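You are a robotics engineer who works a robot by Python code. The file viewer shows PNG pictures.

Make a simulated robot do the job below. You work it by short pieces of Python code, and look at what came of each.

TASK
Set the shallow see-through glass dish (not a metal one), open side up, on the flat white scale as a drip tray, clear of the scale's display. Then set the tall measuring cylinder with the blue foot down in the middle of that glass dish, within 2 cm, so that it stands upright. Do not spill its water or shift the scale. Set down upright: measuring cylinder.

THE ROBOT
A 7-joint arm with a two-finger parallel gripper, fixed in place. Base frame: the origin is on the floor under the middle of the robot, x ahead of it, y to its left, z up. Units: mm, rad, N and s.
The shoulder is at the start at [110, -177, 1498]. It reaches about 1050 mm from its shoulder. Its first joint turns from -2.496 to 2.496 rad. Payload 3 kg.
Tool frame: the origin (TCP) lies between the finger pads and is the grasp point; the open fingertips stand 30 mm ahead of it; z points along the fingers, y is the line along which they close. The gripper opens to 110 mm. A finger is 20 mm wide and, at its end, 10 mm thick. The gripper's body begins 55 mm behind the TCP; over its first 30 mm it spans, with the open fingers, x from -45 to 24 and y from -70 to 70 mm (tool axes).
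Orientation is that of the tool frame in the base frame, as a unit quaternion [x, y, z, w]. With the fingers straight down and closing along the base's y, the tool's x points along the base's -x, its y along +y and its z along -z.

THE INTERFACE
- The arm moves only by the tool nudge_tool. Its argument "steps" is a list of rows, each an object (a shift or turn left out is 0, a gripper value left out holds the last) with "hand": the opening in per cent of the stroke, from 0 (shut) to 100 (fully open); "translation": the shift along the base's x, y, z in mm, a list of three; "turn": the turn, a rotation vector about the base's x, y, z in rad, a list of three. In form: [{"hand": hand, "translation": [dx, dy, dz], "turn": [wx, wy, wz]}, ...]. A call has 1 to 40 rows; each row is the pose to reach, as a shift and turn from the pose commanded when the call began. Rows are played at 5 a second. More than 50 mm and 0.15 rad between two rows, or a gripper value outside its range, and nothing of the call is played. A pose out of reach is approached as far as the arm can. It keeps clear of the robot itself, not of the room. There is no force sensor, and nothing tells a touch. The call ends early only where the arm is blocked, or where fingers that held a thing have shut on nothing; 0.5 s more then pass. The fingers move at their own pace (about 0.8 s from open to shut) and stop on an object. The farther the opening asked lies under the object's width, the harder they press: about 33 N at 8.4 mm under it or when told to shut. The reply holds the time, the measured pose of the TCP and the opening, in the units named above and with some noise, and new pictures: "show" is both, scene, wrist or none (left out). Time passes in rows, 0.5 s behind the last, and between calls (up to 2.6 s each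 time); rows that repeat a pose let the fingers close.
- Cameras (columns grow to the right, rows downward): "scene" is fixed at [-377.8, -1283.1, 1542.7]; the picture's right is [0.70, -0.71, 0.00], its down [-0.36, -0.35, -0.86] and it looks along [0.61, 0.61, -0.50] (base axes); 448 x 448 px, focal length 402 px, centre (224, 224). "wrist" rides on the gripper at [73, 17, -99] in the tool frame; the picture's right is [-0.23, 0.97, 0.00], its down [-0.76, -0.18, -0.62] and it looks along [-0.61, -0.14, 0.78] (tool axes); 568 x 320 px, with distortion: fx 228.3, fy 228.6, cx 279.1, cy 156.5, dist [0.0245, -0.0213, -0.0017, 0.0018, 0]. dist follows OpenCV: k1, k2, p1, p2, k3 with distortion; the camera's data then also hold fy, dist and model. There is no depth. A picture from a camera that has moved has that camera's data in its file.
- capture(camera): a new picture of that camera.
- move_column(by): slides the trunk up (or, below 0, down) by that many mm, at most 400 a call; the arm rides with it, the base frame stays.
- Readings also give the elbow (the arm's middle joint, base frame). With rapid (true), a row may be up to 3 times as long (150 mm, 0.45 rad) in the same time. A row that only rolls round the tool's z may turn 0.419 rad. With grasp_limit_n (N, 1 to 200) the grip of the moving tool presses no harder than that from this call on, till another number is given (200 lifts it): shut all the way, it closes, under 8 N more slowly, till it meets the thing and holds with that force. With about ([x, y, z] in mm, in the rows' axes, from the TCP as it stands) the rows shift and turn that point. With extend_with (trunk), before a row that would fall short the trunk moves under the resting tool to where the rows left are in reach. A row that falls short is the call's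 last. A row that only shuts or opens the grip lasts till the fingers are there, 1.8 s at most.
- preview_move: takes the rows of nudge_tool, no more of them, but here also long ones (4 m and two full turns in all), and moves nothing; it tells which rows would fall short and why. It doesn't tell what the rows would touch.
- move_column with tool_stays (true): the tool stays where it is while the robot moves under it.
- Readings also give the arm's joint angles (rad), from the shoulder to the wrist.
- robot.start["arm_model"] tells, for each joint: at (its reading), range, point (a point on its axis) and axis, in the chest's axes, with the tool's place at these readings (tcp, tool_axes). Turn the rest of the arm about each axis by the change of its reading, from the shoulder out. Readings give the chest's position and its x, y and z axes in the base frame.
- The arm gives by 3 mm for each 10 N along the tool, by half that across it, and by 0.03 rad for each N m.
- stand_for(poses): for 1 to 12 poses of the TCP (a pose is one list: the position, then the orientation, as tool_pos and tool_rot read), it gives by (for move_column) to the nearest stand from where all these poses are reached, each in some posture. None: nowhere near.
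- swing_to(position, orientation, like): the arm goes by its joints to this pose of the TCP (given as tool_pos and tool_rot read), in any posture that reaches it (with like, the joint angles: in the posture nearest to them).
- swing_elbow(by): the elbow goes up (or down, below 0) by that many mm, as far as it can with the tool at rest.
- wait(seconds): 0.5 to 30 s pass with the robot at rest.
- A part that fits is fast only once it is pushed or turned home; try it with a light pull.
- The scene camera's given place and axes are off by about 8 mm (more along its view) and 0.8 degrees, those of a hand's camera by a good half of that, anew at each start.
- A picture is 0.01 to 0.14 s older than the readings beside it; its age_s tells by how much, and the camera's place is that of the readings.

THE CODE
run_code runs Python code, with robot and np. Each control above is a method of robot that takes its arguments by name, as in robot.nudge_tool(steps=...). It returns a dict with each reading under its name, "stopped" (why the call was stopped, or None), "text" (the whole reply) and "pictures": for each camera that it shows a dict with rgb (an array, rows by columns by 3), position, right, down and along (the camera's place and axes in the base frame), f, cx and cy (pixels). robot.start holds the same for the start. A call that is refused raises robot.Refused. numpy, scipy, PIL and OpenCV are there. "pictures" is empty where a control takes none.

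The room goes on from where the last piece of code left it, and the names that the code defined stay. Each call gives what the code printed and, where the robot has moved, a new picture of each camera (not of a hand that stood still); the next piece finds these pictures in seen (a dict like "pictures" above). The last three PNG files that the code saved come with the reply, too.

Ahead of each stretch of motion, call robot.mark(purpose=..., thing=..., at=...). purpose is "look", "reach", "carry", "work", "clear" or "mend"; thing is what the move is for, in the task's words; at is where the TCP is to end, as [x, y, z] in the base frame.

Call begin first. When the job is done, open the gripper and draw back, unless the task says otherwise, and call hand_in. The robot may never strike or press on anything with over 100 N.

Request:
begin()

```text
The code runs in /workdir/runs/start0.
time_s: 0.0
tool_pos: [-214.0, -731.9, 1190.9]
tool_rot: [0.0, 1.0, 0.001, 0.001]
grip_width: 109.8
joint angles: [1.415, 0.548, 0.457, 0.115, -0.065, -0.691, -2.36]
elbow: [-62.8, -573.3, 1393.4]
trunk travel left (down, up): [-805.0, 85.0]
chest position: [0.7, -4.9, 1413.0]
chest axes: [[1.0, -0.0002, 0.0007], [0.0002, 1.0, 0.0034], [-0.0007, -0.0034, 1.0]]
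at 0 s; pictures: scene, wrist
```

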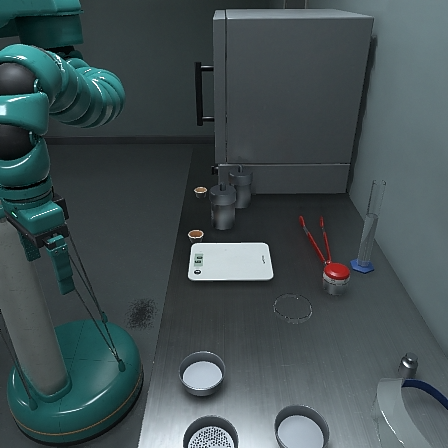

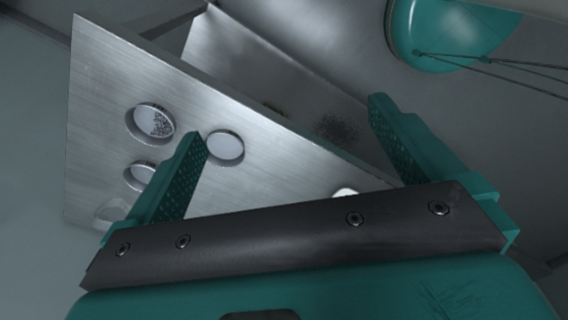

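```python
import cv2, json
from PIL import Image
s=robot.start
for k,v in s.items():
    if k!='pictures': print(k, v)
for c,p in s['pictures'].items():
    print(c,{k:v for k,v in p.items() if k!='rgb'})
def up(img,box,sc,name,gamma=1.0):
    x0,y0,x1,y1=box
    a=img[y0:y1,x0:x1].astype(np.float32)
    a=255*(np.clip(a,0,255)/255)**gamma
    a=cv2.resize(a,None,fx=sc,fy=sc,interpolation=cv2.INTER_CUBIC)
    Image.fromarray(np.clip(a,0,255).astype(np.uint8)).save(name)
ims=[robot.capture(camera='scene')['pictures']['scene']['rgb'].astype(float) for i in range(8)]
S0=np.mean(ims,0)
up(S0,(0,0,448,448),2,'a.png',0.8)
up(S0,(170,150,410,340),5,'b.png',0.8)
```

```text
stopped None
text time_s: 0.0
tool_pos: [-214.0, -731.9, 1190.9]
tool_rot: [0.0, 1.0, 0.001, 0.001]
grip_width: 109.8
joint angles: [1.415, 0.548, 0.457, 0.115, -0.065, -0.691, -2.36]
elbow: [-62.8, -573.3, 1393.4]
trunk travel left (down, up): [-805.0, 85.0]
chest position: [0.7, -4.9, 1413.0]
chest axes: [[1.0, -0.0002, 0.0007], [0.0002, 1.0, 0.0034], [-0.0007, -0.0034, 1.0]]
time_s 0.0
tool_pos [-214.0, -731.9, 1190.9]
tool_rot [0.0, 1.0, 0.001, 0.001]
grip_width 109.8
joint angles [1.415, 0.548, 0.457, 0.115, -0.065, -0.691, -2.36]
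elbow [-62.8, -573.3, 1393.4]
trunk travel left (down, up) [-805.0, 85.0]
chest position [0.7, -4.9, 1413.0]
chest axes [[1.0, -0.0002, 0.0007], [0.0002, 1.0, 0.0034], [-0.0007, -0.0034, 1.0]]
arm_model {'at': [1.41581, 0.54734, 0.45675, 0.11537, -0.06388, -0.6908, -2.35934], 'range': [[-2.46091, 2.46091], [-0.41888, 0.64577], [-0.62832, 0.62832], [-0.29671, 0.64577], [-2.86234, 2.86234], [-0.68068, 0.68068], [-3.00197, 3.00197]], 'point': [[111.1, -172.1, 85.6], [125.1, -263.4, -84.6], [115.7, -389.6, -75.3], [-59.9, -570.7, -19.1], [-100.3, -610.8, 12.5], [-211.9, -721.9, -20.7], [-212.1, -722.2, -80.7]], 'axis': [[-0.0007, -0.0034, -1.0], [-2.9641, -0.4629, 0.0037], [0.0206, -0.1475, -1.9944], [-2.9022, 2.7428, -0.2328], [-0.6207, -0.6156, 0.4856], [-2.1153, 2.1273, -0.0071], [-0.0023, -0.0056, -1.0]], 'slides': [False, False, False, False, False, False, False], 'tcp': [-212.4, -723.0, -215.7], 'tool_axes': [[-1.0, -0.0002, 0.0023], [-0.0002, 1.0, -0.0056], [-0.0023, -0.0056, -1.0]]}
scene {'position': array([ -377.8, -1283.1,  1542.7]), 'right': array([ 0.703 , -0.7111,  0.    ]), 'down': array([-0.3588, -0.3547, -0.8634]), 'along': array([ 0.614 ,  0.607 , -0.5045]), 'f': 401.6, 'cx': 224.0, 'cy': 224.0, 'age_s': 0.019}
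wrist {'position': array([-289.3, -714.9, 1290.8]), 'right': array([2.279e-01, 9.736e-01, 4.000e-04]), 'down': array([ 0.7621, -0.1787,  0.6223]), 'along': array([ 0.606 , -0.1415, -0.7828]), 'f': 228.3, 'cx': 279.1, 'cy': 156.5, 'fy': 228.6, 'dist': array([ 0.0245, -0.0213, -0.0017,  0.0018,  0.    ]), 'model': 'radial', 'age_s': 0.044}
at 0 s; pictures: a.png, b.png
```

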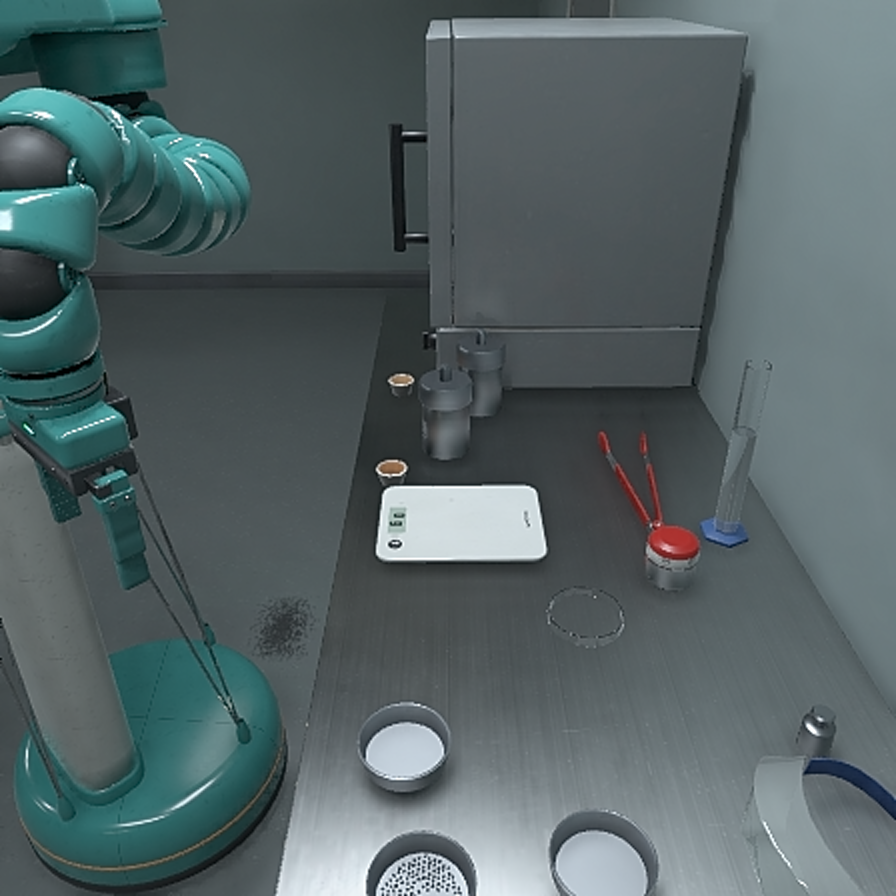

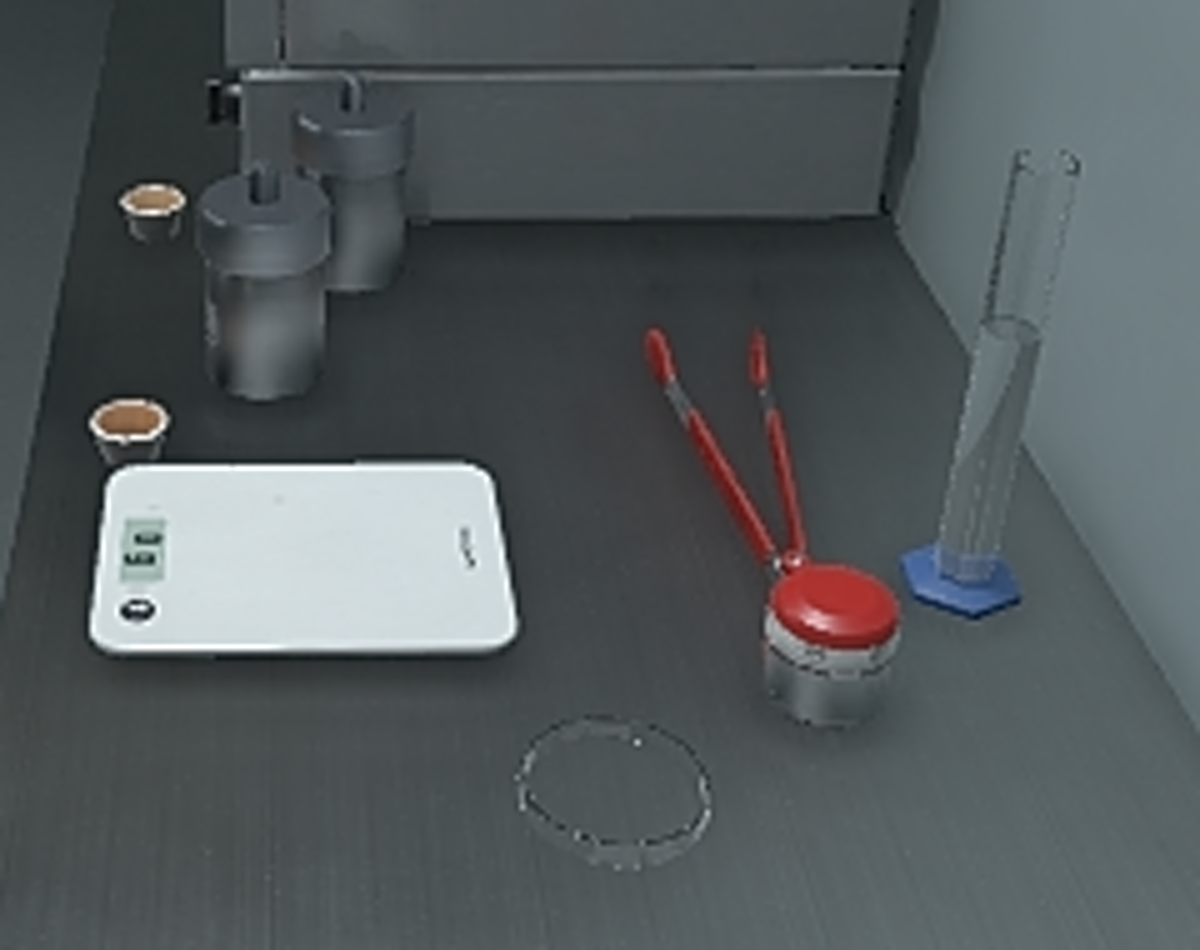

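```python
from scipy.spatial.transform import Rotation as R
from scipy.optimize import least_squares
def cap(cam,n=8):
    ps=[robot.capture(camera=cam)['pictures'][cam] for i in range(n)]
    p=dict(ps[-1]); p['rgb']=np.mean([q['rgb'].astype(float) for q in ps],0)
    for k in ['position','right','down','along']: p[k]=np.mean([q[k] for q in ps],0)
    return p
def Kof(p): return np.array([[p['f'],0,p['cx']],[0,p.get('fy',p['f']),p['cy']],[0,0,1.]])
def ray(p,uv):
    d=np.array(p.get('dist',np.zeros(5)),float)
    n=cv2.undistortPoints(np.array([[uv]],float),Kof(p),d)[0,0]
    v=n[0]*p['right']+n[1]*p['down']+p['along']
    return np.array(p['position'],float),v/np.linalg.norm(v)
def onz(p,uv,z):
    o,v=ray(p,uv); return o+v*(z-o[2])/v[2]
def proj(p,X):
    X=np.atleast_2d(np.array(X,float))-p['position']
    C=np.stack([X@p['right'],X@p['down'],X@p['along']],1)
    d=np.array(p.get('dist',np.zeros(5)),float)
    return cv2.projectPoints(C,np.zeros(3),np.zeros(3),Kof(p),d)[0][:,0]
def tri(obs):
    A=np.zeros((3,3));b=np.zeros(3)
    for p,uv in obs:
        o,v=ray(p,uv);M=np.eye(3)-np.outer(v,v);A+=M;b+=M@o
    X=np.linalg.solve(A,b)
    return X,[np.round(proj(p,X)[0]-uv,1) for p,uv in obs]
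Sc=cap('scene');W0=cap('wrist')
up(W0['rgb'],(50,0,400,240),4,'a.png',0.8)
up(Sc['rgb'],(130,330,448,448),4,'b.png',0.8)
up(Sc['rgb'],(262,280,326,336),16,'c.png',0.8)
```

```text
at 0 s; pictures: a.png, b.png, c.png
```

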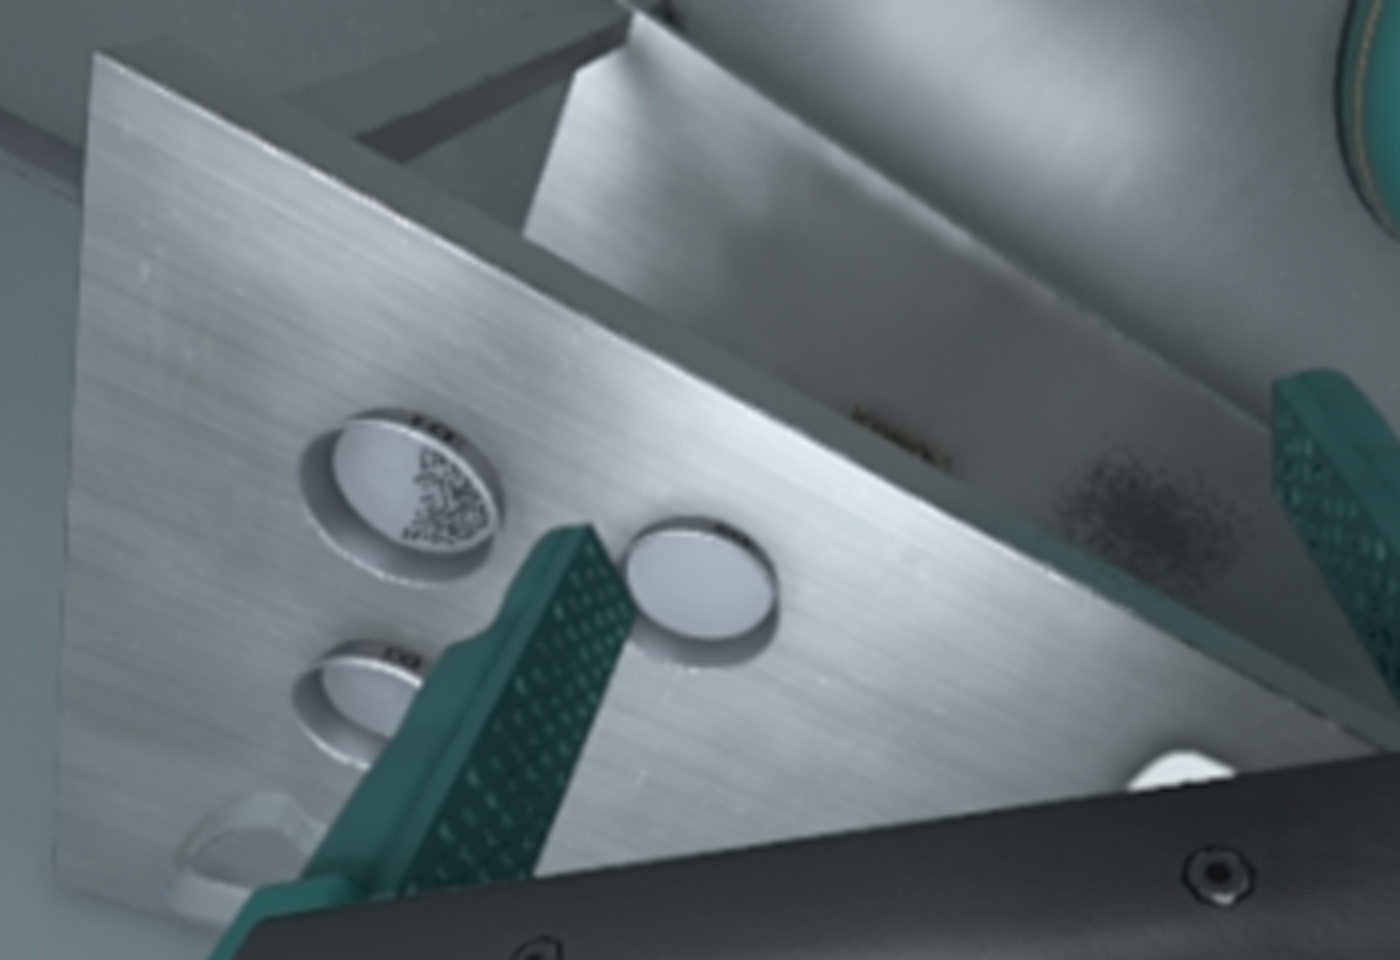

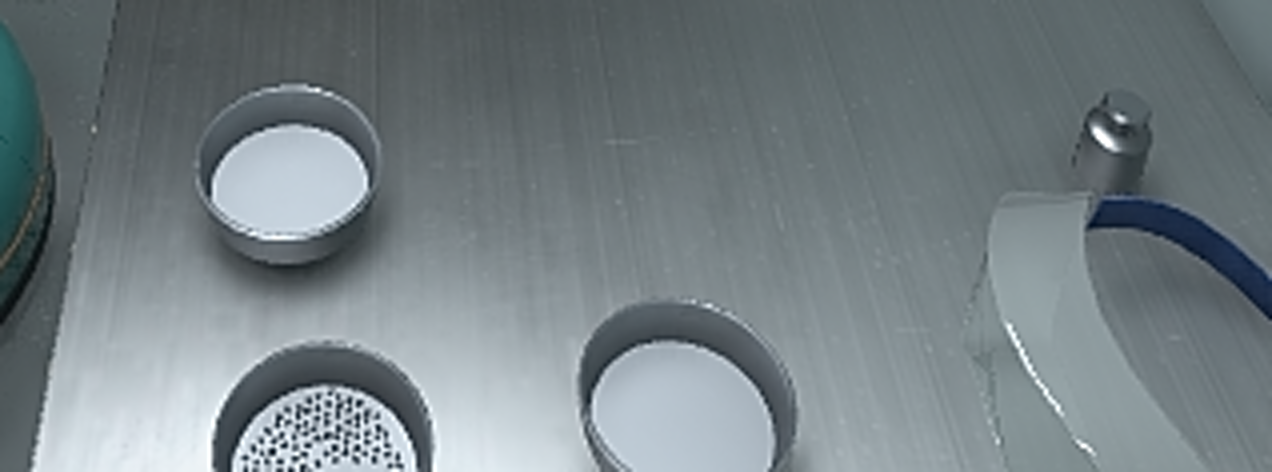

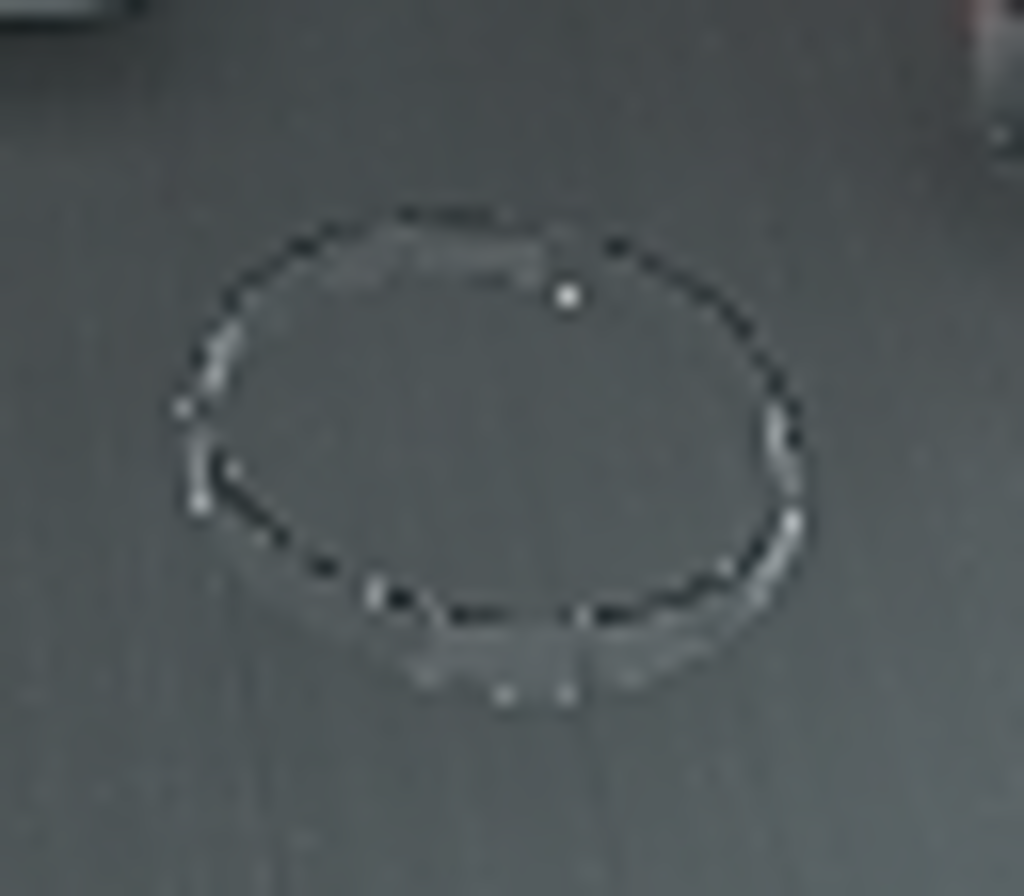

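```python
def px(box,sc,pts): return (np.array(pts,float)+0.5)/sc-0.5+np.array(box[:2])
def circfit(obs,x0):
    def f(x):
        r=[]
        for p,pts in obs:
            for uv in pts:
                X=onz(p,uv,x[2]); r.append(np.linalg.norm(X[:2]-x[:2])-x[3])
        return r
    s=least_squares(f,x0); return s.x,np.std(s.fun)
a=px((50,0),4,[(700,528),(776,595),(700,668),(625,570),(750,545),(760,648),(650,655),(650,538)])
b=px((130,330),4,[(290,86),(380,160),(290,238),(197,165),(225,107),(355,108),(355,215),(222,215)])
print(circfit([(W0,a),(Sc,b)],[0,-800,900,45]))
a2=px((50,0),4,[(380,417),(300,475),(420,585),(497,525),(450,445),(340,550),(320,432),(475,572)])
b2=px((130,330),4,[(325,342),(213,440),(432,440),(250,365),(400,368)])
print(circfit([(W0,a2),(Sc,b2)],[0,-900,900,45]))
# bench edge
e1=px((50,0),4,[(97,53),(1050,570)]); e2=[(192.5,146),(138.5,447)]
for z in [820,850,880,900]:
    A=[onz(W0,u,z) for u in e1];B=[onz(Sc,u,z) for u in e2]
    d=(B[0]-B[1]);d/=np.linalg.norm(d);n=np.array([-d[1],d[0],0])
    print(z,np.round(A),np.round(B),d,[(x-B[1])@n for x in A])
g=px((262,280),16,[(440,215),(300,247),(235,298),(198,360),(220,480),(325,567),(400,598),(480,614),(620,615),(700,590),(770,545),(797,440),(775,380),(730,315),(620,247)])
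for z in [850,880,900]:
    P=np.array([onz(Sc,u,z+14) for u in g])
    s=least_squares(lambda x:np.linalg.norm(P[:,:2]-x[:2],axis=1)-x[2],[P[:,0].mean(),P[:,1].mean(),45]);print(z,'dish',s.x,np.std(s.fun))
    print('scale',np.round([onz(Sc,u,z+15) for u in px((170,150),5,[(108,465),(492,463),(522,648),(86,650)])]))
    print('cyl',np.round([onz(Sc,u,z+5) for u in px((170,150),5,[(962,578),(902,560),(915,595),(975,612),(1020,595)])]))
```

```text
(array([ -39.70926749, -887.30839721,  918.39320928,   43.73858823]), np.float64(2.67081034644561))
(array([ -126.11850836, -1001.01779203,   920.08903112,    45.09476309]), np.float64(1.7743471269545765))
820 [[ -321. -1079.   820.]
 [   49.  -709.   820.]] [[ 971.  287.  820.]
 [-183. -871.  820.]] [0.7060021  0.70820974 0.        ] [np.float64(-49.85535360644755), np.float64(-50.410022555710704)]
850 [[ -319. -1056.   850.]
 [   28.  -709.   850.]] [[ 915.  222.  850.]
 [-191. -888.  850.]] [7.06002096e-01 7.08209744e-01 7.25657302e-17] [np.float64(-28.513989545864035), np.float64(-29.033314254519745)]
880 [[ -317. -1033.   880.]
 [    6.  -710.   880.]] [[ 859.  157.  880.]
 [-199. -905.  880.]] [0.7060021  0.70820974 0.        ] [np.float64(-7.172625485280398), np.float64(-7.656605953328883)]
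900 [[ -315. -1017.   900.]
 [   -8.  -710.   900.]] [[ 822.  113.  900.]
 [-205. -916.  900.]] [0.7060021  0.70820974 0.        ] [np.float64(7.054950555108763), np.float64(6.594532914131723)]
850 dish [ 283.0952659  -869.35204836   46.41812606] 0.5706378602130624
scale [[ 294. -476.  865.]
 [ 463. -644.  865.]
 [ 331. -772.  865.]
 [ 164. -606.  865.]]
cyl [[ 572. -905.  855.]
 [ 563. -871.  855.]
 [ 538. -894.  855.]
 [ 547. -926.  855.]
 [ 580. -936.  855.]]
880 dish [ 253.88227345 -887.64059786   44.36634504] 0.5454144392518041
scale [[ 265. -511.  895.]
 [ 426. -672.  895.]
 [ 300. -795.  895.]
 [ 140. -636.  895.]]
cyl [[ 530. -921.  885.]
 [ 522. -889.  885.]
 [ 498. -911.  885.]
 [ 507. -941.  885.]
 [ 538. -951.  885.]]
900 dish [ 234.40694515 -899.8329642    42.99849102] 0.5285988252776446
scale [[ 245. -535.  915.]
 [ 401. -691.  915.]
 [ 279. -810.  915.]
 [ 124. -656.  915.]]
cyl [[ 503. -932.  905.]
 [ 495. -901.  905.]
 [ 471. -922.  905.]
 [ 480. -952.  905.]
 [ 510. -962.  905.]]
at 0 s; pictures: none, as the robot has not moved
```

```python
U=np.array([.7071,.7071,0]);V=np.array([.7071,-.7071,0]);Z=np.array([0,0,1.])
def uvz(X): X=np.array(X); return np.round(np.stack([X@U,X@V,X@Z],-1),1)
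zt=890
print('wall',uvz([onz(Sc,u,zt) for u in [(348,193),(410,297)]]))
cf=onz(Sc,px((170,150),5,(962,578)),zt+6);print('cyl',cf,uvz(cf))
for h in [200,220,240,260]: print(h,uvz(onz(Sc,px((170,150),5,(1047,163)),zt+h)))
print('jar',uvz(onz(Sc,px((170,150),5,(825,685)),zt)),uvz(onz(Sc,px((170,150),5,(833,600)),zt+55)))
q0=R.from_quat(s_rot:=robot.start['tool_rot']);p0=np.array(robot.start['tool_pos'])
Rdown=R.from_quat([0,1,0,0]);Rg=R.from_rotvec([0,0,-np.pi/4])*Rdown
turn=(Rg*q0.inv()).as_rotvec().tolist()
way=[[30,-815,1120],[244,-894,1000],[244,-894,922],[244,-894,980],[285,-672,980],[285,-672,940],[285,-672,1100],[516,-926,1190],[516,-926,1090],[516,-926,1190],[285,-672,1190],[285,-672,1110],[285,-672,1230]]
r=robot.preview_move(steps=[dict(translation=(np.array(w)-p0).tolist(),turn=turn) for w in way]);print(r['text'])
print(robot.stand_for(poses=[list(w)+Rg.as_quat().tolist() for w in way[1:]])['text'])
up(Sc['rgb'],(340,170,400,280),10,'a.png',0.8)
```

```text
wall [[ 168.  1108.1  890. ]
 [-415.6 1101.5  890. ]]
cyl [ 514.98929019 -927.34126653  896.        ] [-291.6 1019.9  896. ]
200 [-176.9 1067.2 1090. ]
220 [-220.9 1048.4 1110. ]
240 [-265.  1029.5 1130. ]
260 [-309.1 1010.6 1150. ]
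jar [-374.6  926.   890. ] [-376.4  921.8  945. ]
would fall short: row 2, 3, 4, 7, 8, 9, 10, 11, 12, 13 (row 2: the arm can't take that pose from this posture; short by 82.0 mm and 0.0 rad; no clear posture reaches the last pose from here; it does with the tool turned by [0.367, -0.367, 0.0] rad about the base axes; with extend_with the robot looks for a place from which the rows are in reach)
by: None
at 0 s; pictures: scene, wrist, a.png
```

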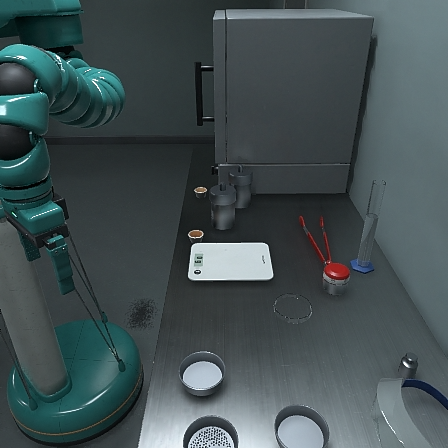

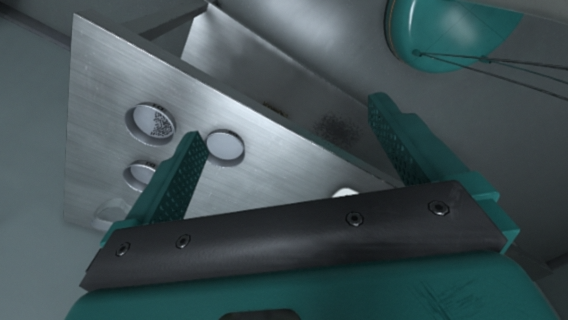

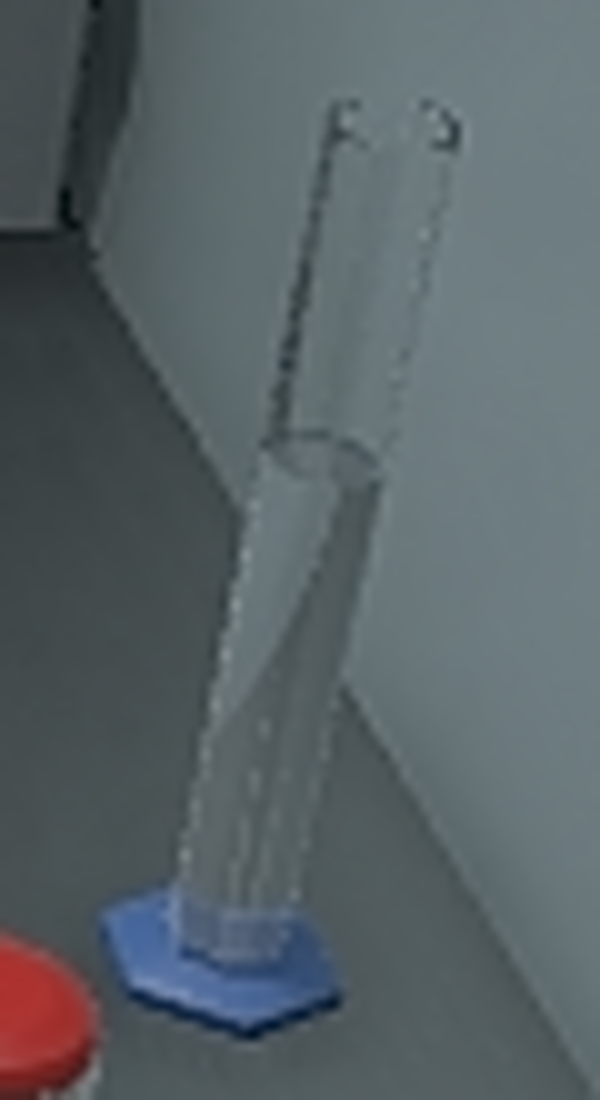

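```python
am=robot.start['arm_model']
AT=np.array(am['at']);RG=np.array(am['range']);PT=np.array(am['point']);AX=np.array(am['axis']);TCP=np.array(am['tcp']);TA=np.array(am['tool_axes']).T
CA=np.array(robot.start['chest axes']).T;CP=np.array(robot.start['chest position'])
def fk(q,cz=1413.):
    Rm=np.eye(3);t=np.zeros(3);pts=[]
    for i in range(7):
        pts.append(Rm@PT[i]+t)
        Ri=cv2.Rodrigues(AX[i]*(q[i]-AT[i]))[0]
        t=t+Rm@(PT[i]-Ri@PT[i]);Rm=Rm@Ri
    c=np.array([CP[0],CP[1],cz])
    return CA@(Rm@TCP+t)+c, CA@Rm@TA, np.array(pts)@CA.T+c
def ik(P,Rt,cz,q0,w=1.0):
    Rt=Rt.as_matrix();q0=np.clip(q0,RG[:,0]+1e-3,RG[:,1]-1e-3)
    def f(q):
        p,Rm,_=fk(q,cz)
        return np.r_[p-P,300*cv2.Rodrigues(Rm@Rt.T)[0].ravel(),w*(q-q0)*np.linalg.norm(AX,axis=1)]
    s=least_squares(f,q0,bounds=(RG[:,0],RG[:,1]),max_nfev=60)
    return s.x,np.linalg.norm(s.fun[:6])
print(fk(AT))
def Rtool(yaw,pitch):  # yaw: heading of approach, pitch: 0 down, 90 horizontal along heading
    return R.from_rotvec([0,0,np.radians(yaw)])*R.from_rotvec([0,-np.radians(pitch),0])*Rdown
print(Rtool(-45,90).as_matrix().T)
def sf(ps):
    return robot.stand_for(poses=[list(map(float,p))+r.as_quat().tolist() for p,r in ps])['by']
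for yaw in [-45,-75]:
  print('dish',yaw,sf([(w,Rtool(yaw,0)) for w in way[1:6]]))
  for w in way[0:6]: print(w,sf([(w,Rtool(yaw,0))]))
for pitch in [0,20,30,45,60,75,90]:
    print(pitch,[sf([(w,Rtool(-55,pitch))]) for w in [[516,-926,1060],[516,-926,1160],[285,-672,1160],[285,-672,1080]]],sf([(w,Rtool(-55,pitch)) for w in [[516,-926,1060],[516,-926,1160],[285,-672,1160],[285,-672,1080]]]))
```

```text
(array([-211.69361, -727.12414, 1194.69312]), array([[-1.00000165e+00,  3.92000000e-06, -1.60112000e-03],
       [-7.82000000e-06,  1.00001908e+00, -2.19954000e-03],
       [ 1.59932000e-03, -2.20014000e-03, -1.00002065e+00]]), array([[ 111.70566, -177.31326, 1498.09263],
       [ 125.80654, -268.03738, 1327.59201],
       [ 116.37479, -394.26712, 1336.45635],
       [ -59.30077, -575.52308, 1391.91769],
       [ -99.73091, -615.72244, 1423.35307],
       [-211.32989, -726.68724, 1389.69721],
       [-211.48795, -726.7832 , 1329.69605]]))
[[-5.55111512e-17  1.66533454e-16 -1.00000000e+00]
 [ 7.07106781e-01  7.07106781e-01  0.00000000e+00]
 [ 7.07106781e-01 -7.07106781e-01 -1.66533454e-16]]
dish -45 None
[30, -815, 1120] 0.0
[244, -894, 1000] None
[244, -894, 922] None
[244, -894, 980] None
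[285, -672, 980] 0.0
[285, -672, 940] 0.0
dish -75 None
[30, -815, 1120] 0.0
[244, -894, 1000] None
[244, -894, 922] None
[244, -894, 980] None
[285, -672, 980] 0.0
[285, -672, 940] 0.0
0 [None, None, None, None] None
20 [None, None, 0.0, 0.0] None
30 [None, None, 0.0, 0.0] None
45 [-200.0, -100.0, 0.0, 0.0] -100.0
60 [-300.0, -200.0, -200.0, 0.0] -300.0
75 [-200.0, -100.0, -300.0, 0.0] -400.0
90 [-300.0, -200.0, 0.0, 0.0] 0.0
at 0 s; pictures: scene, wrist
```

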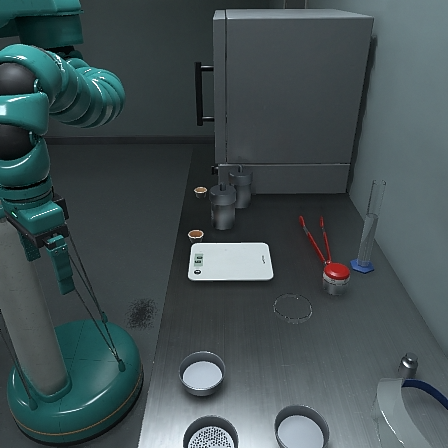

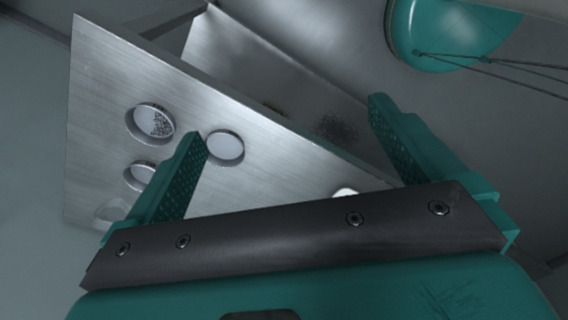

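```python
import time
rng=np.random.default_rng(0)
def Rt2(yaw,pitch,flip=False):
    r=Rtool(yaw,pitch)
    return r*R.from_rotvec([0,0,np.pi]) if flip else r
def best(P,Rt,cz,n=3):
    out=[]
    for i in range(n):
        q0=np.array([1.2,0.3,0.0,0.1,0,-0.4,[-1.5,1.5,0][i%3]])
        q,e=ik(np.array(P,float),Rt,cz,q0,0.3)
        out.append((e,q))
        if e<0.5:break
    return min(out,key=lambda a:a[0])
t=time.time()
D=np.array([244,-894,898.])
for yaw in [-45,-60,-80]:
  for pitch in [0,10,15,20,25,30,40]:
    Rt=Rt2(yaw,pitch);z=Rt.as_matrix()[:,2]
    print(yaw,pitch,[round(best(D-25*z,Rt,cz)[0]) for cz in [1413,1350,1300,1250,1200,1150,1100,1050]])
print(time.time()-t)
```

```text
-45 0 [63, 48, 40, 35, 33, 36, 43, 53]
-45 10 [40, 23, 15, 9, 8, 9, 15, 24]
-45 15 [29, 12, 3, 0, 0, 0, 2, 10]
-45 20 [20, 2, 0, 0, 0, 0, 0, 0]
-45 25 [11, 0, 0, 0, 0, 0, 0, 0]
-45 30 [5, 0, 0, 0, 0, 0, 0, 0]
-45 40 [0, 0, 0, 0, 0, 0, 0, 0]
-60 0 [63, 48, 40, 35, 33, 36, 43, 53]
-60 10 [36, 19, 11, 5, 3, 5, 10, 20]
-60 15 [23, 6, 0, 0, 0, 0, 0, 4]
-60 20 [11, 0, 0, 0, 0, 0, 0, 0]
-60 25 [0, 0, 0, 0, 0, 0, 0, 0]
-60 30 [0, 0, 0, 0, 0, 0, 0, 0]
-60 40 [0, 0, 0, 0, 0, 0, 0, 0]
-80 0 [63, 48, 40, 35, 33, 36, 43, 53]
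-80 10 [34, 17, 9, 3, 1, 3, 8, 18]
-80 15 [20, 3, 0, 0, 0, 0, 0, 1]
-80 20 [7, 0, 0, 0, 0, 0, 0, 0]
-80 25 [0, 0, 0, 0, 0, 0, 0, 0]
-80 30 [0, 0, 0, 0, 0, 0, 0, 0]
-80 40 [0, 0, 0, 0, 0, 0, 0, 0]
6.696720123291016
at 0 s; pictures: none, as the robot has not moved
```

```python
np.set_printoptions(precision=2,suppress=True,linewidth=160)
def slerp(Ra,Rb,s): return R.from_rotvec((Rb*Ra.inv()).as_rotvec()*s)*Ra
def simpath(q,poses,n=8,verbose=True):
    p,Rm,_=fk(q,poses[0][2]);Rc=R.from_matrix(Rm);cz=poses[0][2]
    for P,Rt,c in poses[1:]:
        emax=0
        for s_ in np.linspace(0,1,n+1)[1:]:
            q,e=ik(p+(np.array(P)-p)*s_,slerp(Rc,Rt,s_),cz+(c-cz)*s_,q,2.0);emax=max(emax,e)
        p=np.array(P,float);Rc=Rt;cz=c
        if verbose: print(np.round(P),'err',round(emax,1),round(e,1),'q',q,'elbow',np.round(fk(q,cz)[2][3]))
    return q
for yaw in [-60,-80,-100,-115]:
  for pitch in [30]:
    print(yaw,pitch)
    Rt=Rt2(yaw,pitch,True);z=Rt.as_matrix()[:,2];c=1300
    q=simpath(AT.copy(),[(None,None,1413),([150,-850,1080],Rt,c),(D-25*z,Rt,c),(np.array([285,-672,920])-25*z,Rt,c),(np.array([285,-672,1020])-25*z,Rt,c)])
```

```text
-60 30
[ 150 -850 1080] err 67.5 67.5 q [ 2.32  0.57 -0.6   0.07  0.01 -0.44 -3.  ] elbow [  60. -538. 1287.]
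[ 238. -883.  920.] err 64.2 48.5 q [ 1.87  0.47 -0.4   0.   -0.26 -0.3  -3.  ] elbow [ 144. -601. 1209.]
[ 279. -661.  942.] err 34.6 0.0 q [ 1.97  0.62 -0.63 -0.21  0.24 -0.11 -2.96] elbow [ 202. -513. 1313.]
[ 279. -661. 1042.] err 70.0 70.0 q [ 2.07  0.65 -0.63 -0.11  0.32 -0.26 -3.  ] elbow [ 172. -512. 1329.]
-80 30
[ 150 -850 1080] err 22.8 0.0 q [ 2.1   0.62 -0.44 -0.02  0.12 -0.38 -2.95] elbow [  76. -567. 1338.]
[ 242. -882.  920.] err 0.0 0.0 q [ 1.73  0.47 -0.31  0.02 -0.26 -0.33 -2.81] elbow [ 162. -617. 1205.]
[ 283. -660.  942.] err 14.0 14.0 q [ 1.71  0.61 -0.63 -0.26 -0.42 -0.12 -1.8 ] elbow [ 285. -479. 1311.]
[ 283. -660. 1042.] err 54.0 54.0 q [ 1.51  0.65 -0.48 -0.3  -0.4  -0.09 -1.89] elbow [ 313. -491. 1352.]
-100 30
[ 150 -850 1080] err 7.7 7.7 q [ 0.79  0.65  0.45 -0.07 -0.36 -0.34 -3.  ] elbow [ 191. -579. 1358.]
[ 246. -882.  920.] err 0.0 0.0 q [ 0.85  0.48  0.31 -0.01 -0.1  -0.31 -2.8 ] elbow [ 263. -613. 1216.]
[ 287. -660.  942.] err 9.2 9.2 q [ 0.12  0.58  0.63 -0.26 -1.29 -0.12 -1.62] elbow [ 361. -479. 1295.]
[ 287. -660. 1042.] err 64.3 64.3 q [ 0.37  0.65  0.44 -0.3  -1.29 -0.19 -1.53] elbow [ 352. -510. 1359.]
-115 30
[ 150 -850 1080] err 0.0 0.0 q [ 0.53  0.58  0.59  0.06 -0.29 -0.45 -2.88] elbow [ 241. -558. 1295.]
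[ 249. -883.  920.] err 0.0 0.0 q [ 0.73  0.42  0.36  0.09 -0.11 -0.42 -2.5 ] elbow [ 287. -594. 1165.]
[ 290. -661.  942.] err 0.1 0.1 q [ 0.09  0.59  0.63 -0.22 -1.06 -0.18 -1.63] elbow [ 370. -472. 1296.]
[ 290. -661. 1042.] err 49.0 49.0 q [ 0.43  0.65  0.35 -0.3  -1.16 -0.24 -1.32] elbow [ 369. -509. 1370.]
at 0 s; pictures: none, as the robot has not moved
```

```python
GN=np.linalg.norm(AX,axis=1)
def fkj(q,cz):
    Rm=np.eye(3);t=np.zeros(3);pts=np.zeros((7,3));axs=np.zeros((7,3))
    for i in range(7):
        pts[i]=Rm@PT[i]+t;axs[i]=Rm@AX[i]
        Ri=cv2.Rodrigues(AX[i]*(q[i]-AT[i]))[0]
        t=t+Rm@(PT[i]-Ri@PT[i]);Rm=Rm@Ri
    p=Rm@TCP+t
    J=np.vstack([CA@np.cross(axs,p-pts).T,300*CA@axs.T])
    return CA@p+np.array([CP[0],CP[1],cz]),CA@Rm@TA,J
def ikf(P,Rt,cz,q0,marg=0.0,it=60):
    Rt=Rt.as_matrix();lo=RG[:,0]+marg/GN;hi=RG[:,1]-marg/GN;q=np.clip(q0,lo,hi)
    for k in range(it):
        p,Rm,J=fkj(q,cz);e=np.r_[P-p,300*cv2.Rodrigues(Rt@Rm.T)[0].ravel()];n=np.linalg.norm(e)
        if n<0.2:break
        if n>80:e=e*80/n
        J=J/GN;free=np.ones(7,bool)
        for _ in range(4):
            Jf=J*free;d=Jf.T@np.linalg.solve(Jf@Jf.T+(100+10*min(n,80))*np.eye(6),e)/GN
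            bad=free&(((q<=lo+1e-9)&(d<0))|((q>=hi-1e-9)&(d>0)))
            if not bad.any():break
            free&=~bad
        qn=np.clip(q+d,lo,hi)
        if np.abs(qn-q).max()<1e-4:break
        q=qn
    return q,n
def feas(P,Rt,cz,marg=0.08):
    b=(1e9,None)
    for q1,q3 in [(1.6,-.4),(.5,.4)]:
        for q7 in [-2,0,2]:
            q,e=ikf(np.array(P,float),Rt,cz,np.array([q1,.45,q3,0.05,0,-.3,q7]),marg,40)
            if e<b[0]:b=(e,q)
            if e<.5:return b
    return b
t=time.time()
Sp=np.array([285,-672,920.])
czs=[1413,1350,1300,1250,1200,1100]
for flip in [False,True]:
 for yaw in [-45,-75,-100]:
  for pitch in [20,25,30]:
    Rt=Rt2(yaw,pitch,flip);z=Rt.as_matrix()[:,2]
    print(flip,yaw,pitch,[[round(feas(P-25*z,Rt,cz)[0]) for cz in czs] for P in [D,Sp,Sp+60*Z]])
print(time.time()-t)
```

```text
False -45 20 [[27, 2, 0, 0, 0, 0], [0, 0, 0, 30, 56, 62], [0, 0, 36, 59, 67, 61]]
False -45 25 [[16, 0, 0, 0, 0, 0], [0, 0, 0, 32, 64, 75], [0, 0, 39, 68, 79, 63]]
False -45 30 [[5, 0, 0, 0, 0, 0], [12, 0, 0, 18, 67, 87], [0, 0, 26, 73, 89, 69]]
False -75 20 [[8, 0, 0, 0, 0, 0], [1, 0, 0, 42, 70, 78], [0, 9, 49, 74, 82, 87]]
False -75 25 [[0, 0, 0, 0, 0, 0], [23, 15, 0, 37, 83, 94], [16, 1, 55, 88, 98, 94]]
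False -75 30 [[0, 0, 0, 0, 0, 0], [0, 0, 8, 35, 78, 111], [0, 12, 44, 87, 114, 104]]
False -100 20 [[14, 0, 0, 0, 0, 0], [0, 0, 0, 36, 64, 78], [0, 0, 43, 68, 77, 98]]
False -100 25 [[0, 0, 0, 0, 0, 0], [0, 0, 0, 29, 75, 92], [0, 0, 38, 79, 91, 99]]
False -100 30 [[0, 0, 0, 0, 0, 0], [0, 0, 10, 26, 70, 105], [0, 7, 35, 78, 105, 102]]
True -45 20 [[27, 2, 0, 0, 0, 0], [0, 0, 0, 30, 56, 73], [0, 0, 36, 59, 69, 81]]
True -45 25 [[16, 0, 0, 0, 0, 0], [0, 0, 0, 32, 64, 80], [0, 0, 39, 68, 79, 83]]
True -45 30 [[5, 0, 0, 0, 0, 0], [0, 0, 0, 18, 67, 89], [0, 0, 26, 73, 89, 87]]
True -75 20 [[28, 2, 0, 0, 0, 0], [0, 0, 0, 42, 70, 78], [0, 9, 49, 74, 82, 87]]
True -75 25 [[7, 0, 0, 0, 0, 0], [0, 0, 0, 37, 83, 94], [0, 1, 54, 88, 98, 94]]
True -75 30 [[0, 0, 0, 0, 0, 0], [0, 0, 4, 34, 78, 111], [0, 12, 44, 98, 114, 104]]
True -100 20 [[14, 0, 0, 0, 0, 0], [0, 0, 0, 36, 64, 79], [0, 4, 43, 68, 77, 99]]
True -100 25 [[0, 0, 0, 0, 0, 0], [0, 0, 0, 29, 70, 92], [0, 0, 47, 72, 91, 101]]
True -100 30 [[0, 0, 0, 0, 0, 0], [0, 0, 5, 26, 70, 105], [0, 7, 35, 72, 98, 105]]
5.051053524017334
at 0 s; pictures: none, as the robot has not moved
```

```python
t=time.time()
Cp=np.array([516,-926,1080.])
czs=[1490,1413,1300,1200,1100,1000,900]
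for flip in [False,True]:
 for yaw in [-30,-60,-90]:
  for pitch in [45,60,90]:
    Rt=Rt2(yaw,pitch,flip);z=Rt.as_matrix()[:,2]
    print(flip,yaw,pitch,[[round(feas(P,Rt,cz)[0]) for cz in czs] for P in [Cp,np.array([285,-672,1130.]),np.array([285,-672,1105.])-80*z]])
print(time.time()-t)
```

```text
False -30 45 [[97, 81, 70, 78, 100, 128, 168], [0, 13, 74, 57, 17, 70, 130], [40, 58, 117, 22, 55, 90, 151]]
False -30 60 [[95, 71, 45, 45, 69, 84, 139], [0, 24, 72, 95, 0, 11, 74], [26, 69, 128, 110, 16, 21, 88]]
False -30 90 [[115, 82, 42, 23, 24, 50, 71], [0, 0, 27, 90, 37, 0, 0], [0, 0, 60, 89, 157, 17, 0]]
False -60 45 [[53, 35, 25, 33, 63, 107, 149], [0, 42, 115, 52, 78, 108, 166], [46, 94, 174, 68, 119, 148, 196]]
False -60 60 [[41, 14, 0, 0, 18, 53, 113], [0, 26, 110, 140, 29, 68, 116], [49, 95, 157, 168, 51, 39, 147]]
False -60 90 [[57, 20, 0, 0, 0, 0, 32], [0, 0, 53, 113, 100, 35, 2], [0, 35, 83, 148, 202, 60, 23]]
False -90 45 [[88, 74, 64, 78, 84, 143, 170], [0, 32, 131, 118, 85, 106, 159], [77, 93, 165, 23, 6, 131, 181]]
False -90 60 [[96, 60, 35, 37, 64, 83, 137], [0, 25, 97, 43, 0, 0, 61], [0, 84, 143, 74, 13, 26, 125]]
False -90 90 [[128, 83, 35, 15, 18, 44, 74], [0, 0, 0, 102, 49, 0, 0], [0, 0, 25, 131, 88, 12, 7]]
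True -30 45 [[109, 78, 70, 78, 98, 140, 174], [0, 13, 74, 57, 50, 75, 130], [40, 58, 117, 87, 70, 90, 151]]
True -30 60 [[98, 71, 45, 45, 69, 74, 143], [0, 24, 72, 95, 47, 11, 74], [26, 69, 112, 109, 90, 21, 88]]
True -30 90 [[128, 81, 42, 23, 24, 50, 64], [0, 0, 27, 90, 0, 0, 0], [0, 0, 60, 89, 157, 0, 0]]
True -60 45 [[57, 50, 41, 46, 65, 90, 138], [0, 42, 115, 101, 78, 108, 166], [50, 94, 166, 40, 119, 148, 196]]
True -60 60 [[47, 24, 5, 10, 28, 52, 99], [0, 30, 111, 140, 0, 67, 116], [51, 96, 158, 168, 38, 39, 147]]
True -60 90 [[57, 22, 0, 0, 0, 0, 32], [0, 0, 0, 0, 0, 0, 1], [0, 0, 23, 38, 203, 0, 22]]
True -90 45 [[95, 74, 64, 78, 100, 143, 178], [0, 32, 131, 120, 85, 106, 159], [76, 105, 182, 134, 103, 131, 181]]
True -90 60 [[85, 60, 37, 37, 64, 71, 141], [0, 35, 110, 148, 82, 61, 109], [0, 100, 157, 187, 87, 79, 125]]
True -90 90 [[128, 83, 34, 15, 18, 43, 60], [0, 0, 0, 102, 0, 0, 0], [0, 0, 25, 131, 185, 0, 3]]
10.942044496536255
at 0 s; pictures: none, as the robot has not moved
```

```python
cmdP=np.array(robot.start['tool_pos']);cmdR=R.from_quat(robot.start['tool_rot'])
def prev(poses):
    st=[dict(translation=(np.array(P,float)-cmdP).tolist(),turn=(Rt*cmdR.inv()).as_rotvec().tolist()) for P,Rt in poses]
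    return robot.preview_move(steps=st)
def route(flip,yd,pd,ys,yc,pc,yp,d1,d2,d3,zc=1050):
    Rd=Rt2(yd,pd,flip);Rs=Rt2(ys,pd,flip);Rc=Rt2(yc,pc,flip);Rp=Rt2(yp,pc,flip)
    zd=Rd.as_matrix()[:,2];zs=Rs.as_matrix()[:,2];z3=Rc.as_matrix()[:,2];z4=Rp.as_matrix()[:,2]
    C=np.array([516,-926,zc]);Pp=np.array([285,-672,zc+22])
    L=[(np.array([170,-850,1070])+d1*Z,Rd),(D-25*zd+(60+d1)*Z,Rd),(D-25*zd+d1*Z,Rd),(D-25*zd+(50+d1)*Z,Rd),
       (Sp-25*zs+(30+d1)*Z,Rs),(Sp-25*zs+d1*Z,Rs),(Sp-25*zs+(40+d1)*Z,Rs),
       (C-110*z3+d1*Z,Rc),(C+d2*Z,Rc),(Pp+(40+d3)*Z,Rp),(Pp+d3*Z,Rp),(Pp-70*z4+d3*Z,Rp)]
    return L
t=time.time()
r=prev(route(True,-95,25,-95,-60,90,-60,90,90,0));print({k:v for k,v in r.items() if k!='pictures'},time.time()-t)
for a in [(True,-80,25,-80,-60,90,-60,90,90,0),(True,-100,25,-100,-65,80,-100,90,90,0),(False,-60,25,-45,-60,90,-30,90,90,0),(False,-60,25,-45,-60,80,-60,90,90,0)]:
    print(a,prev(route(*a))['text'])
```

```text
{'stopped': None, 'text': 'would fall short: row 1, 2, 3, 9, 10, 12 (row 1: joint 3, 6 at its end (1 is at the shoulder); short by 282.0 mm and 1.082 rad; another posture of the arm reaches the last pose; with extend_with the robot looks for a place from which the rows are in reach)', 'would fall short': 'row 1, 2, 3, 9, 10, 12 (row 1: joint 3, 6 at its end (1 is at the shoulder); short by 282.0 mm and 1.082 rad; another posture of the arm reaches the last pose; with extend_with the robot looks for a place from which the rows are in reach)'} 0.3851282596588135
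(True, -80, 25, -80, -60, 90, -60, 90, 90, 0) would fall short: row 1, 2, 3, 4, 5, 6, 7, 8, 9, 10, 11, 12 (row 1: joint 3, 6 at its end (1 is at the shoulder); short by 291.0 mm and 1.292 rad; another posture of the arm reaches the last pose; with extend_with the robot looks for a place from which the rows are in reach)
(True, -100, 25, -100, -65, 80, -100, 90, 90, 0) would fall short: row 1, 2, 3 (row 1: joint 3, 6 at its end (1 is at the shoulder); short by 279.0 mm and 1.012 rad; another posture of the arm reaches the last pose; with extend_with the robot looks for a place from which the rows are in reach)
(False, -60, 25, -45, -60, 90, -30, 90, 90, 0) would fall short: row 1, 2 (row 1: joint 3, 6 at its end (1 is at the shoulder); short by 205.0 mm and 0.576 rad; another posture of the arm reaches the last pose; with extend_with the robot looks for a place from which the rows are in reach)
(False, -60, 25, -45, -60, 80, -60, 90, 90, 0) would fall short: row 1, 2, 12 (row 1: joint 3, 6 at its end (1 is at the shoulder); short by 205.0 mm and 0.576 rad; the last pose is in reach with the trunk moved by 50.0 mm; with extend_with the robot looks for a place from which the rows are in reach)
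at 0 s; pictures: scene, wrist
```

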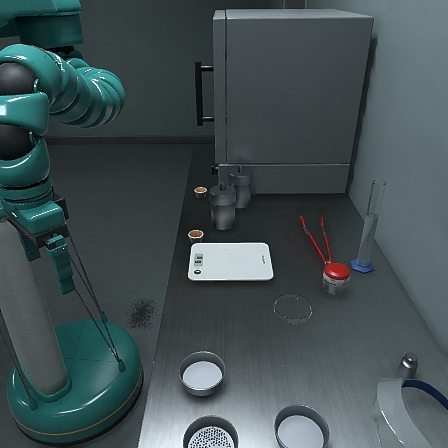

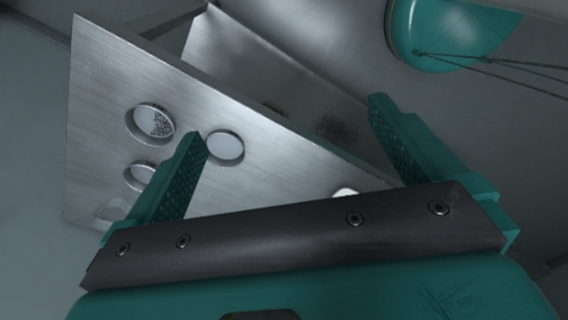

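```python
SH=np.array([111.7,-177.3,0])
def mj(s): return s**3*(10-15*s+6*s*s)
def ss(s): return 0.5-0.5*np.cos(np.pi*s)
def bez(ps,s):
    ps=[np.array(p,float) for p in ps]
    while len(ps)>1: ps=[a+(b-a)*s for a,b in zip(ps[:-1],ps[1:])]
    return ps[0]
def leg(ps,Ra,Rb,n,prof=ss):
    return [(bez(ps,prof(s)),slerp(Ra,Rb,prof(s))) for s in np.linspace(0,1,n+1)[1:]]
for a in [(True,-100,25,-100,-65,80,-100,80,90,0),(True,-90,25,-90,-65,80,-100,80,90,0),(True,-100,25,-100,-65,90,-100,80,90,0),(True,-100,25,-100,-65,70,-100,80,90,0),(True,-100,25,-100,-65,80,-70,80,90,0),(True,-105,22,-115,-65,80,-100,80,90,0),(False,-60,25,-45,-60,90,-30,80,90,0),(False,-60,25,-45,-60,80,-30,80,90,0)]:
    L=route(*a)
    L1=leg([cmdP,[-50,-900,1100],[190,-880,1080]],cmdR,L[0][1],8,lambda s:s)
    print(a,prev(L1+L[1:])['text'])
```

```text
(True, -100, 25, -100, -65, 80, -100, 80, 90, 0) every row is in reach
(True, -90, 25, -90, -65, 80, -100, 80, 90, 0) every row is in reach
(True, -100, 25, -100, -65, 90, -100, 80, 90, 0) every row is in reach
(True, -100, 25, -100, -65, 70, -100, 80, 90, 0) every row is in reach
(True, -100, 25, -100, -65, 80, -70, 80, 90, 0) would fall short: row 19 (row 19: joint 4, 7 at its end (1 is at the shoulder); short by 22.0 mm and 0.0 rad; the last pose is in reach with the trunk moved by 50.0 mm; with extend_with the robot looks for a place from which the rows are in reach)
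(True, -105, 22, -115, -65, 80, -100, 80, 90, 0) would fall short: row 12, 13, 14, 15 (row 12: joint 3, 6 at its end (1 is at the shoulder); short by 46.0 mm and 0.035 rad; another posture of the arm reaches the last pose; with extend_with the robot looks for a place from which the rows are in reach)
(False, -60, 25, -45, -60, 90, -30, 80, 90, 0) would fall short: row 12, 13, 14, 15, 16, 17, 18, 19 (row 12: joint 2, 3 at its end (1 is at the shoulder); short by 191.0 mm and 0.227 rad; another posture of the arm reaches the last pose; with extend_with the robot looks for a place from which the rows are in reach)
(False, -60, 25, -45, -60, 80, -30, 80, 90, 0) would fall short: row 12, 13, 14, 15, 16, 17, 18, 19 (row 12: joint 2, 3 at its end (1 is at the shoulder); short by 191.0 mm and 0.227 rad; another posture of the arm reaches the last pose; with extend_with the robot looks for a place from which the rows are in reach)
at 0 s; pictures: scene, wrist
```

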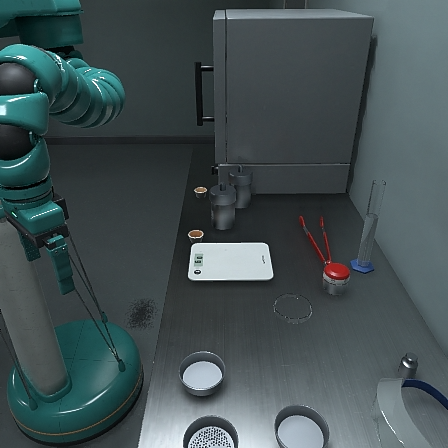

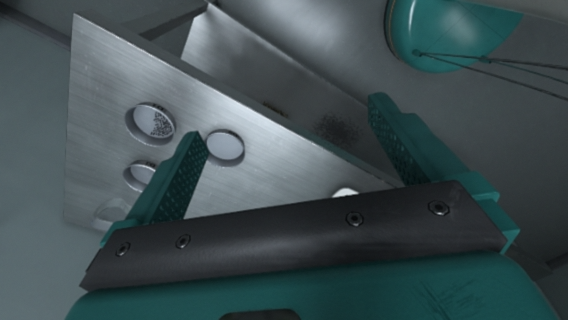

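```python
log=[]
def rows(poses,hand=None):
    st=[]
    for i,(P,Rt) in enumerate(poses):
        d=dict(translation=(np.array(P,float)-cmdP).tolist(),turn=(Rt*cmdR.inv()).as_rotvec().tolist())
        if hand is not None: d['hand']=float(hand if np.isscalar(hand) else hand[i])
        st.append(d)
    return st
def go(poses,hand=None,check=True,**kw):
    global cmdP,cmdR
    st=rows(poses,hand)
    if check:
        pv=robot.preview_move(steps=st)['text']
        if 'every row' not in pv: print('NOT RUN:',pv); return None
    r=robot.nudge_tool(steps=st,**kw)
    cmdP=np.array(poses[-1][0],float);cmdR=poses[-1][1]
    print(r['text']);print('cmd',cmdP,'err',np.array(r['tool_pos'])-cmdP,np.degrees((R.from_quat(r['tool_rot'])*cmdR.inv()).as_rotvec()))
    log.append(r);return r
def cap(cam,n=8):
    rs=[robot.capture(camera=cam) for i in range(n)];ps=[r['pictures'][cam] for r in rs]
    p=dict(ps[-1]); p['rgb']=np.mean([q['rgb'].astype(float) for q in ps],0)
    for k in ['position','right','down','along']: p[k]=np.mean([q[k] for q in ps],0)
    if 'tool_pos' in rs[0]:
        p['tp']=np.mean([r['tool_pos'] for r in rs],0);p['tr']=R.from_quat([r['tool_rot'] for r in rs]).mean();p['gw']=np.mean([r['grip_width'] for r in rs])
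    return p
W0=cap('wrist');print(W0.get('tp'))
L=route(True,-95,25,-95,-65,80,-100,80,90,0);Rd=L[0][1]
L1=leg([cmdP,[-50,-900,1100],[190,-880,1080]],cmdR,Rd,18)
pv=prev(L1+L[1:])['text'];print(pv)
if 'every row' in pv:
    robot.mark(purpose='reach',thing='glass dish',at=[245,-883,921])
    r=go(L1,100)
    W1=cap('wrist');S1=cap('scene')
    up(W1['rgb'],(0,0,568,320),2.5,'a.png',0.8)
```

```text
None
every row is in reach
time_s: 4.8
tool_pos: [189.9, -876.7, 1082.0]
tool_rot: [-0.658, 0.721, -0.148, -0.16]
grip_width: 109.8
joint angles: [0.878, 0.326, 0.452, 0.26, 0.429, -0.572, -2.892]
elbow: [161.4, -566.7, 1227.9]
joints allow a turn about the tool's z of: [6.109, 0.0]
trunk travel left (down, up): [-805.0, 85.0]
chest position: [0.6, -4.2, 1413.5]
chest axes: [[1.0, 0.0, -0.0005], [0.0, 1.0, 0.0034], [0.0005, -0.0034, 1.0]]
cmd [ 190. -880. 1080.] err [-0.1  3.3  2. ] [-0.19 -0.15 -0.2 ]
at 5 s; pictures: scene, wrist, a.png
```

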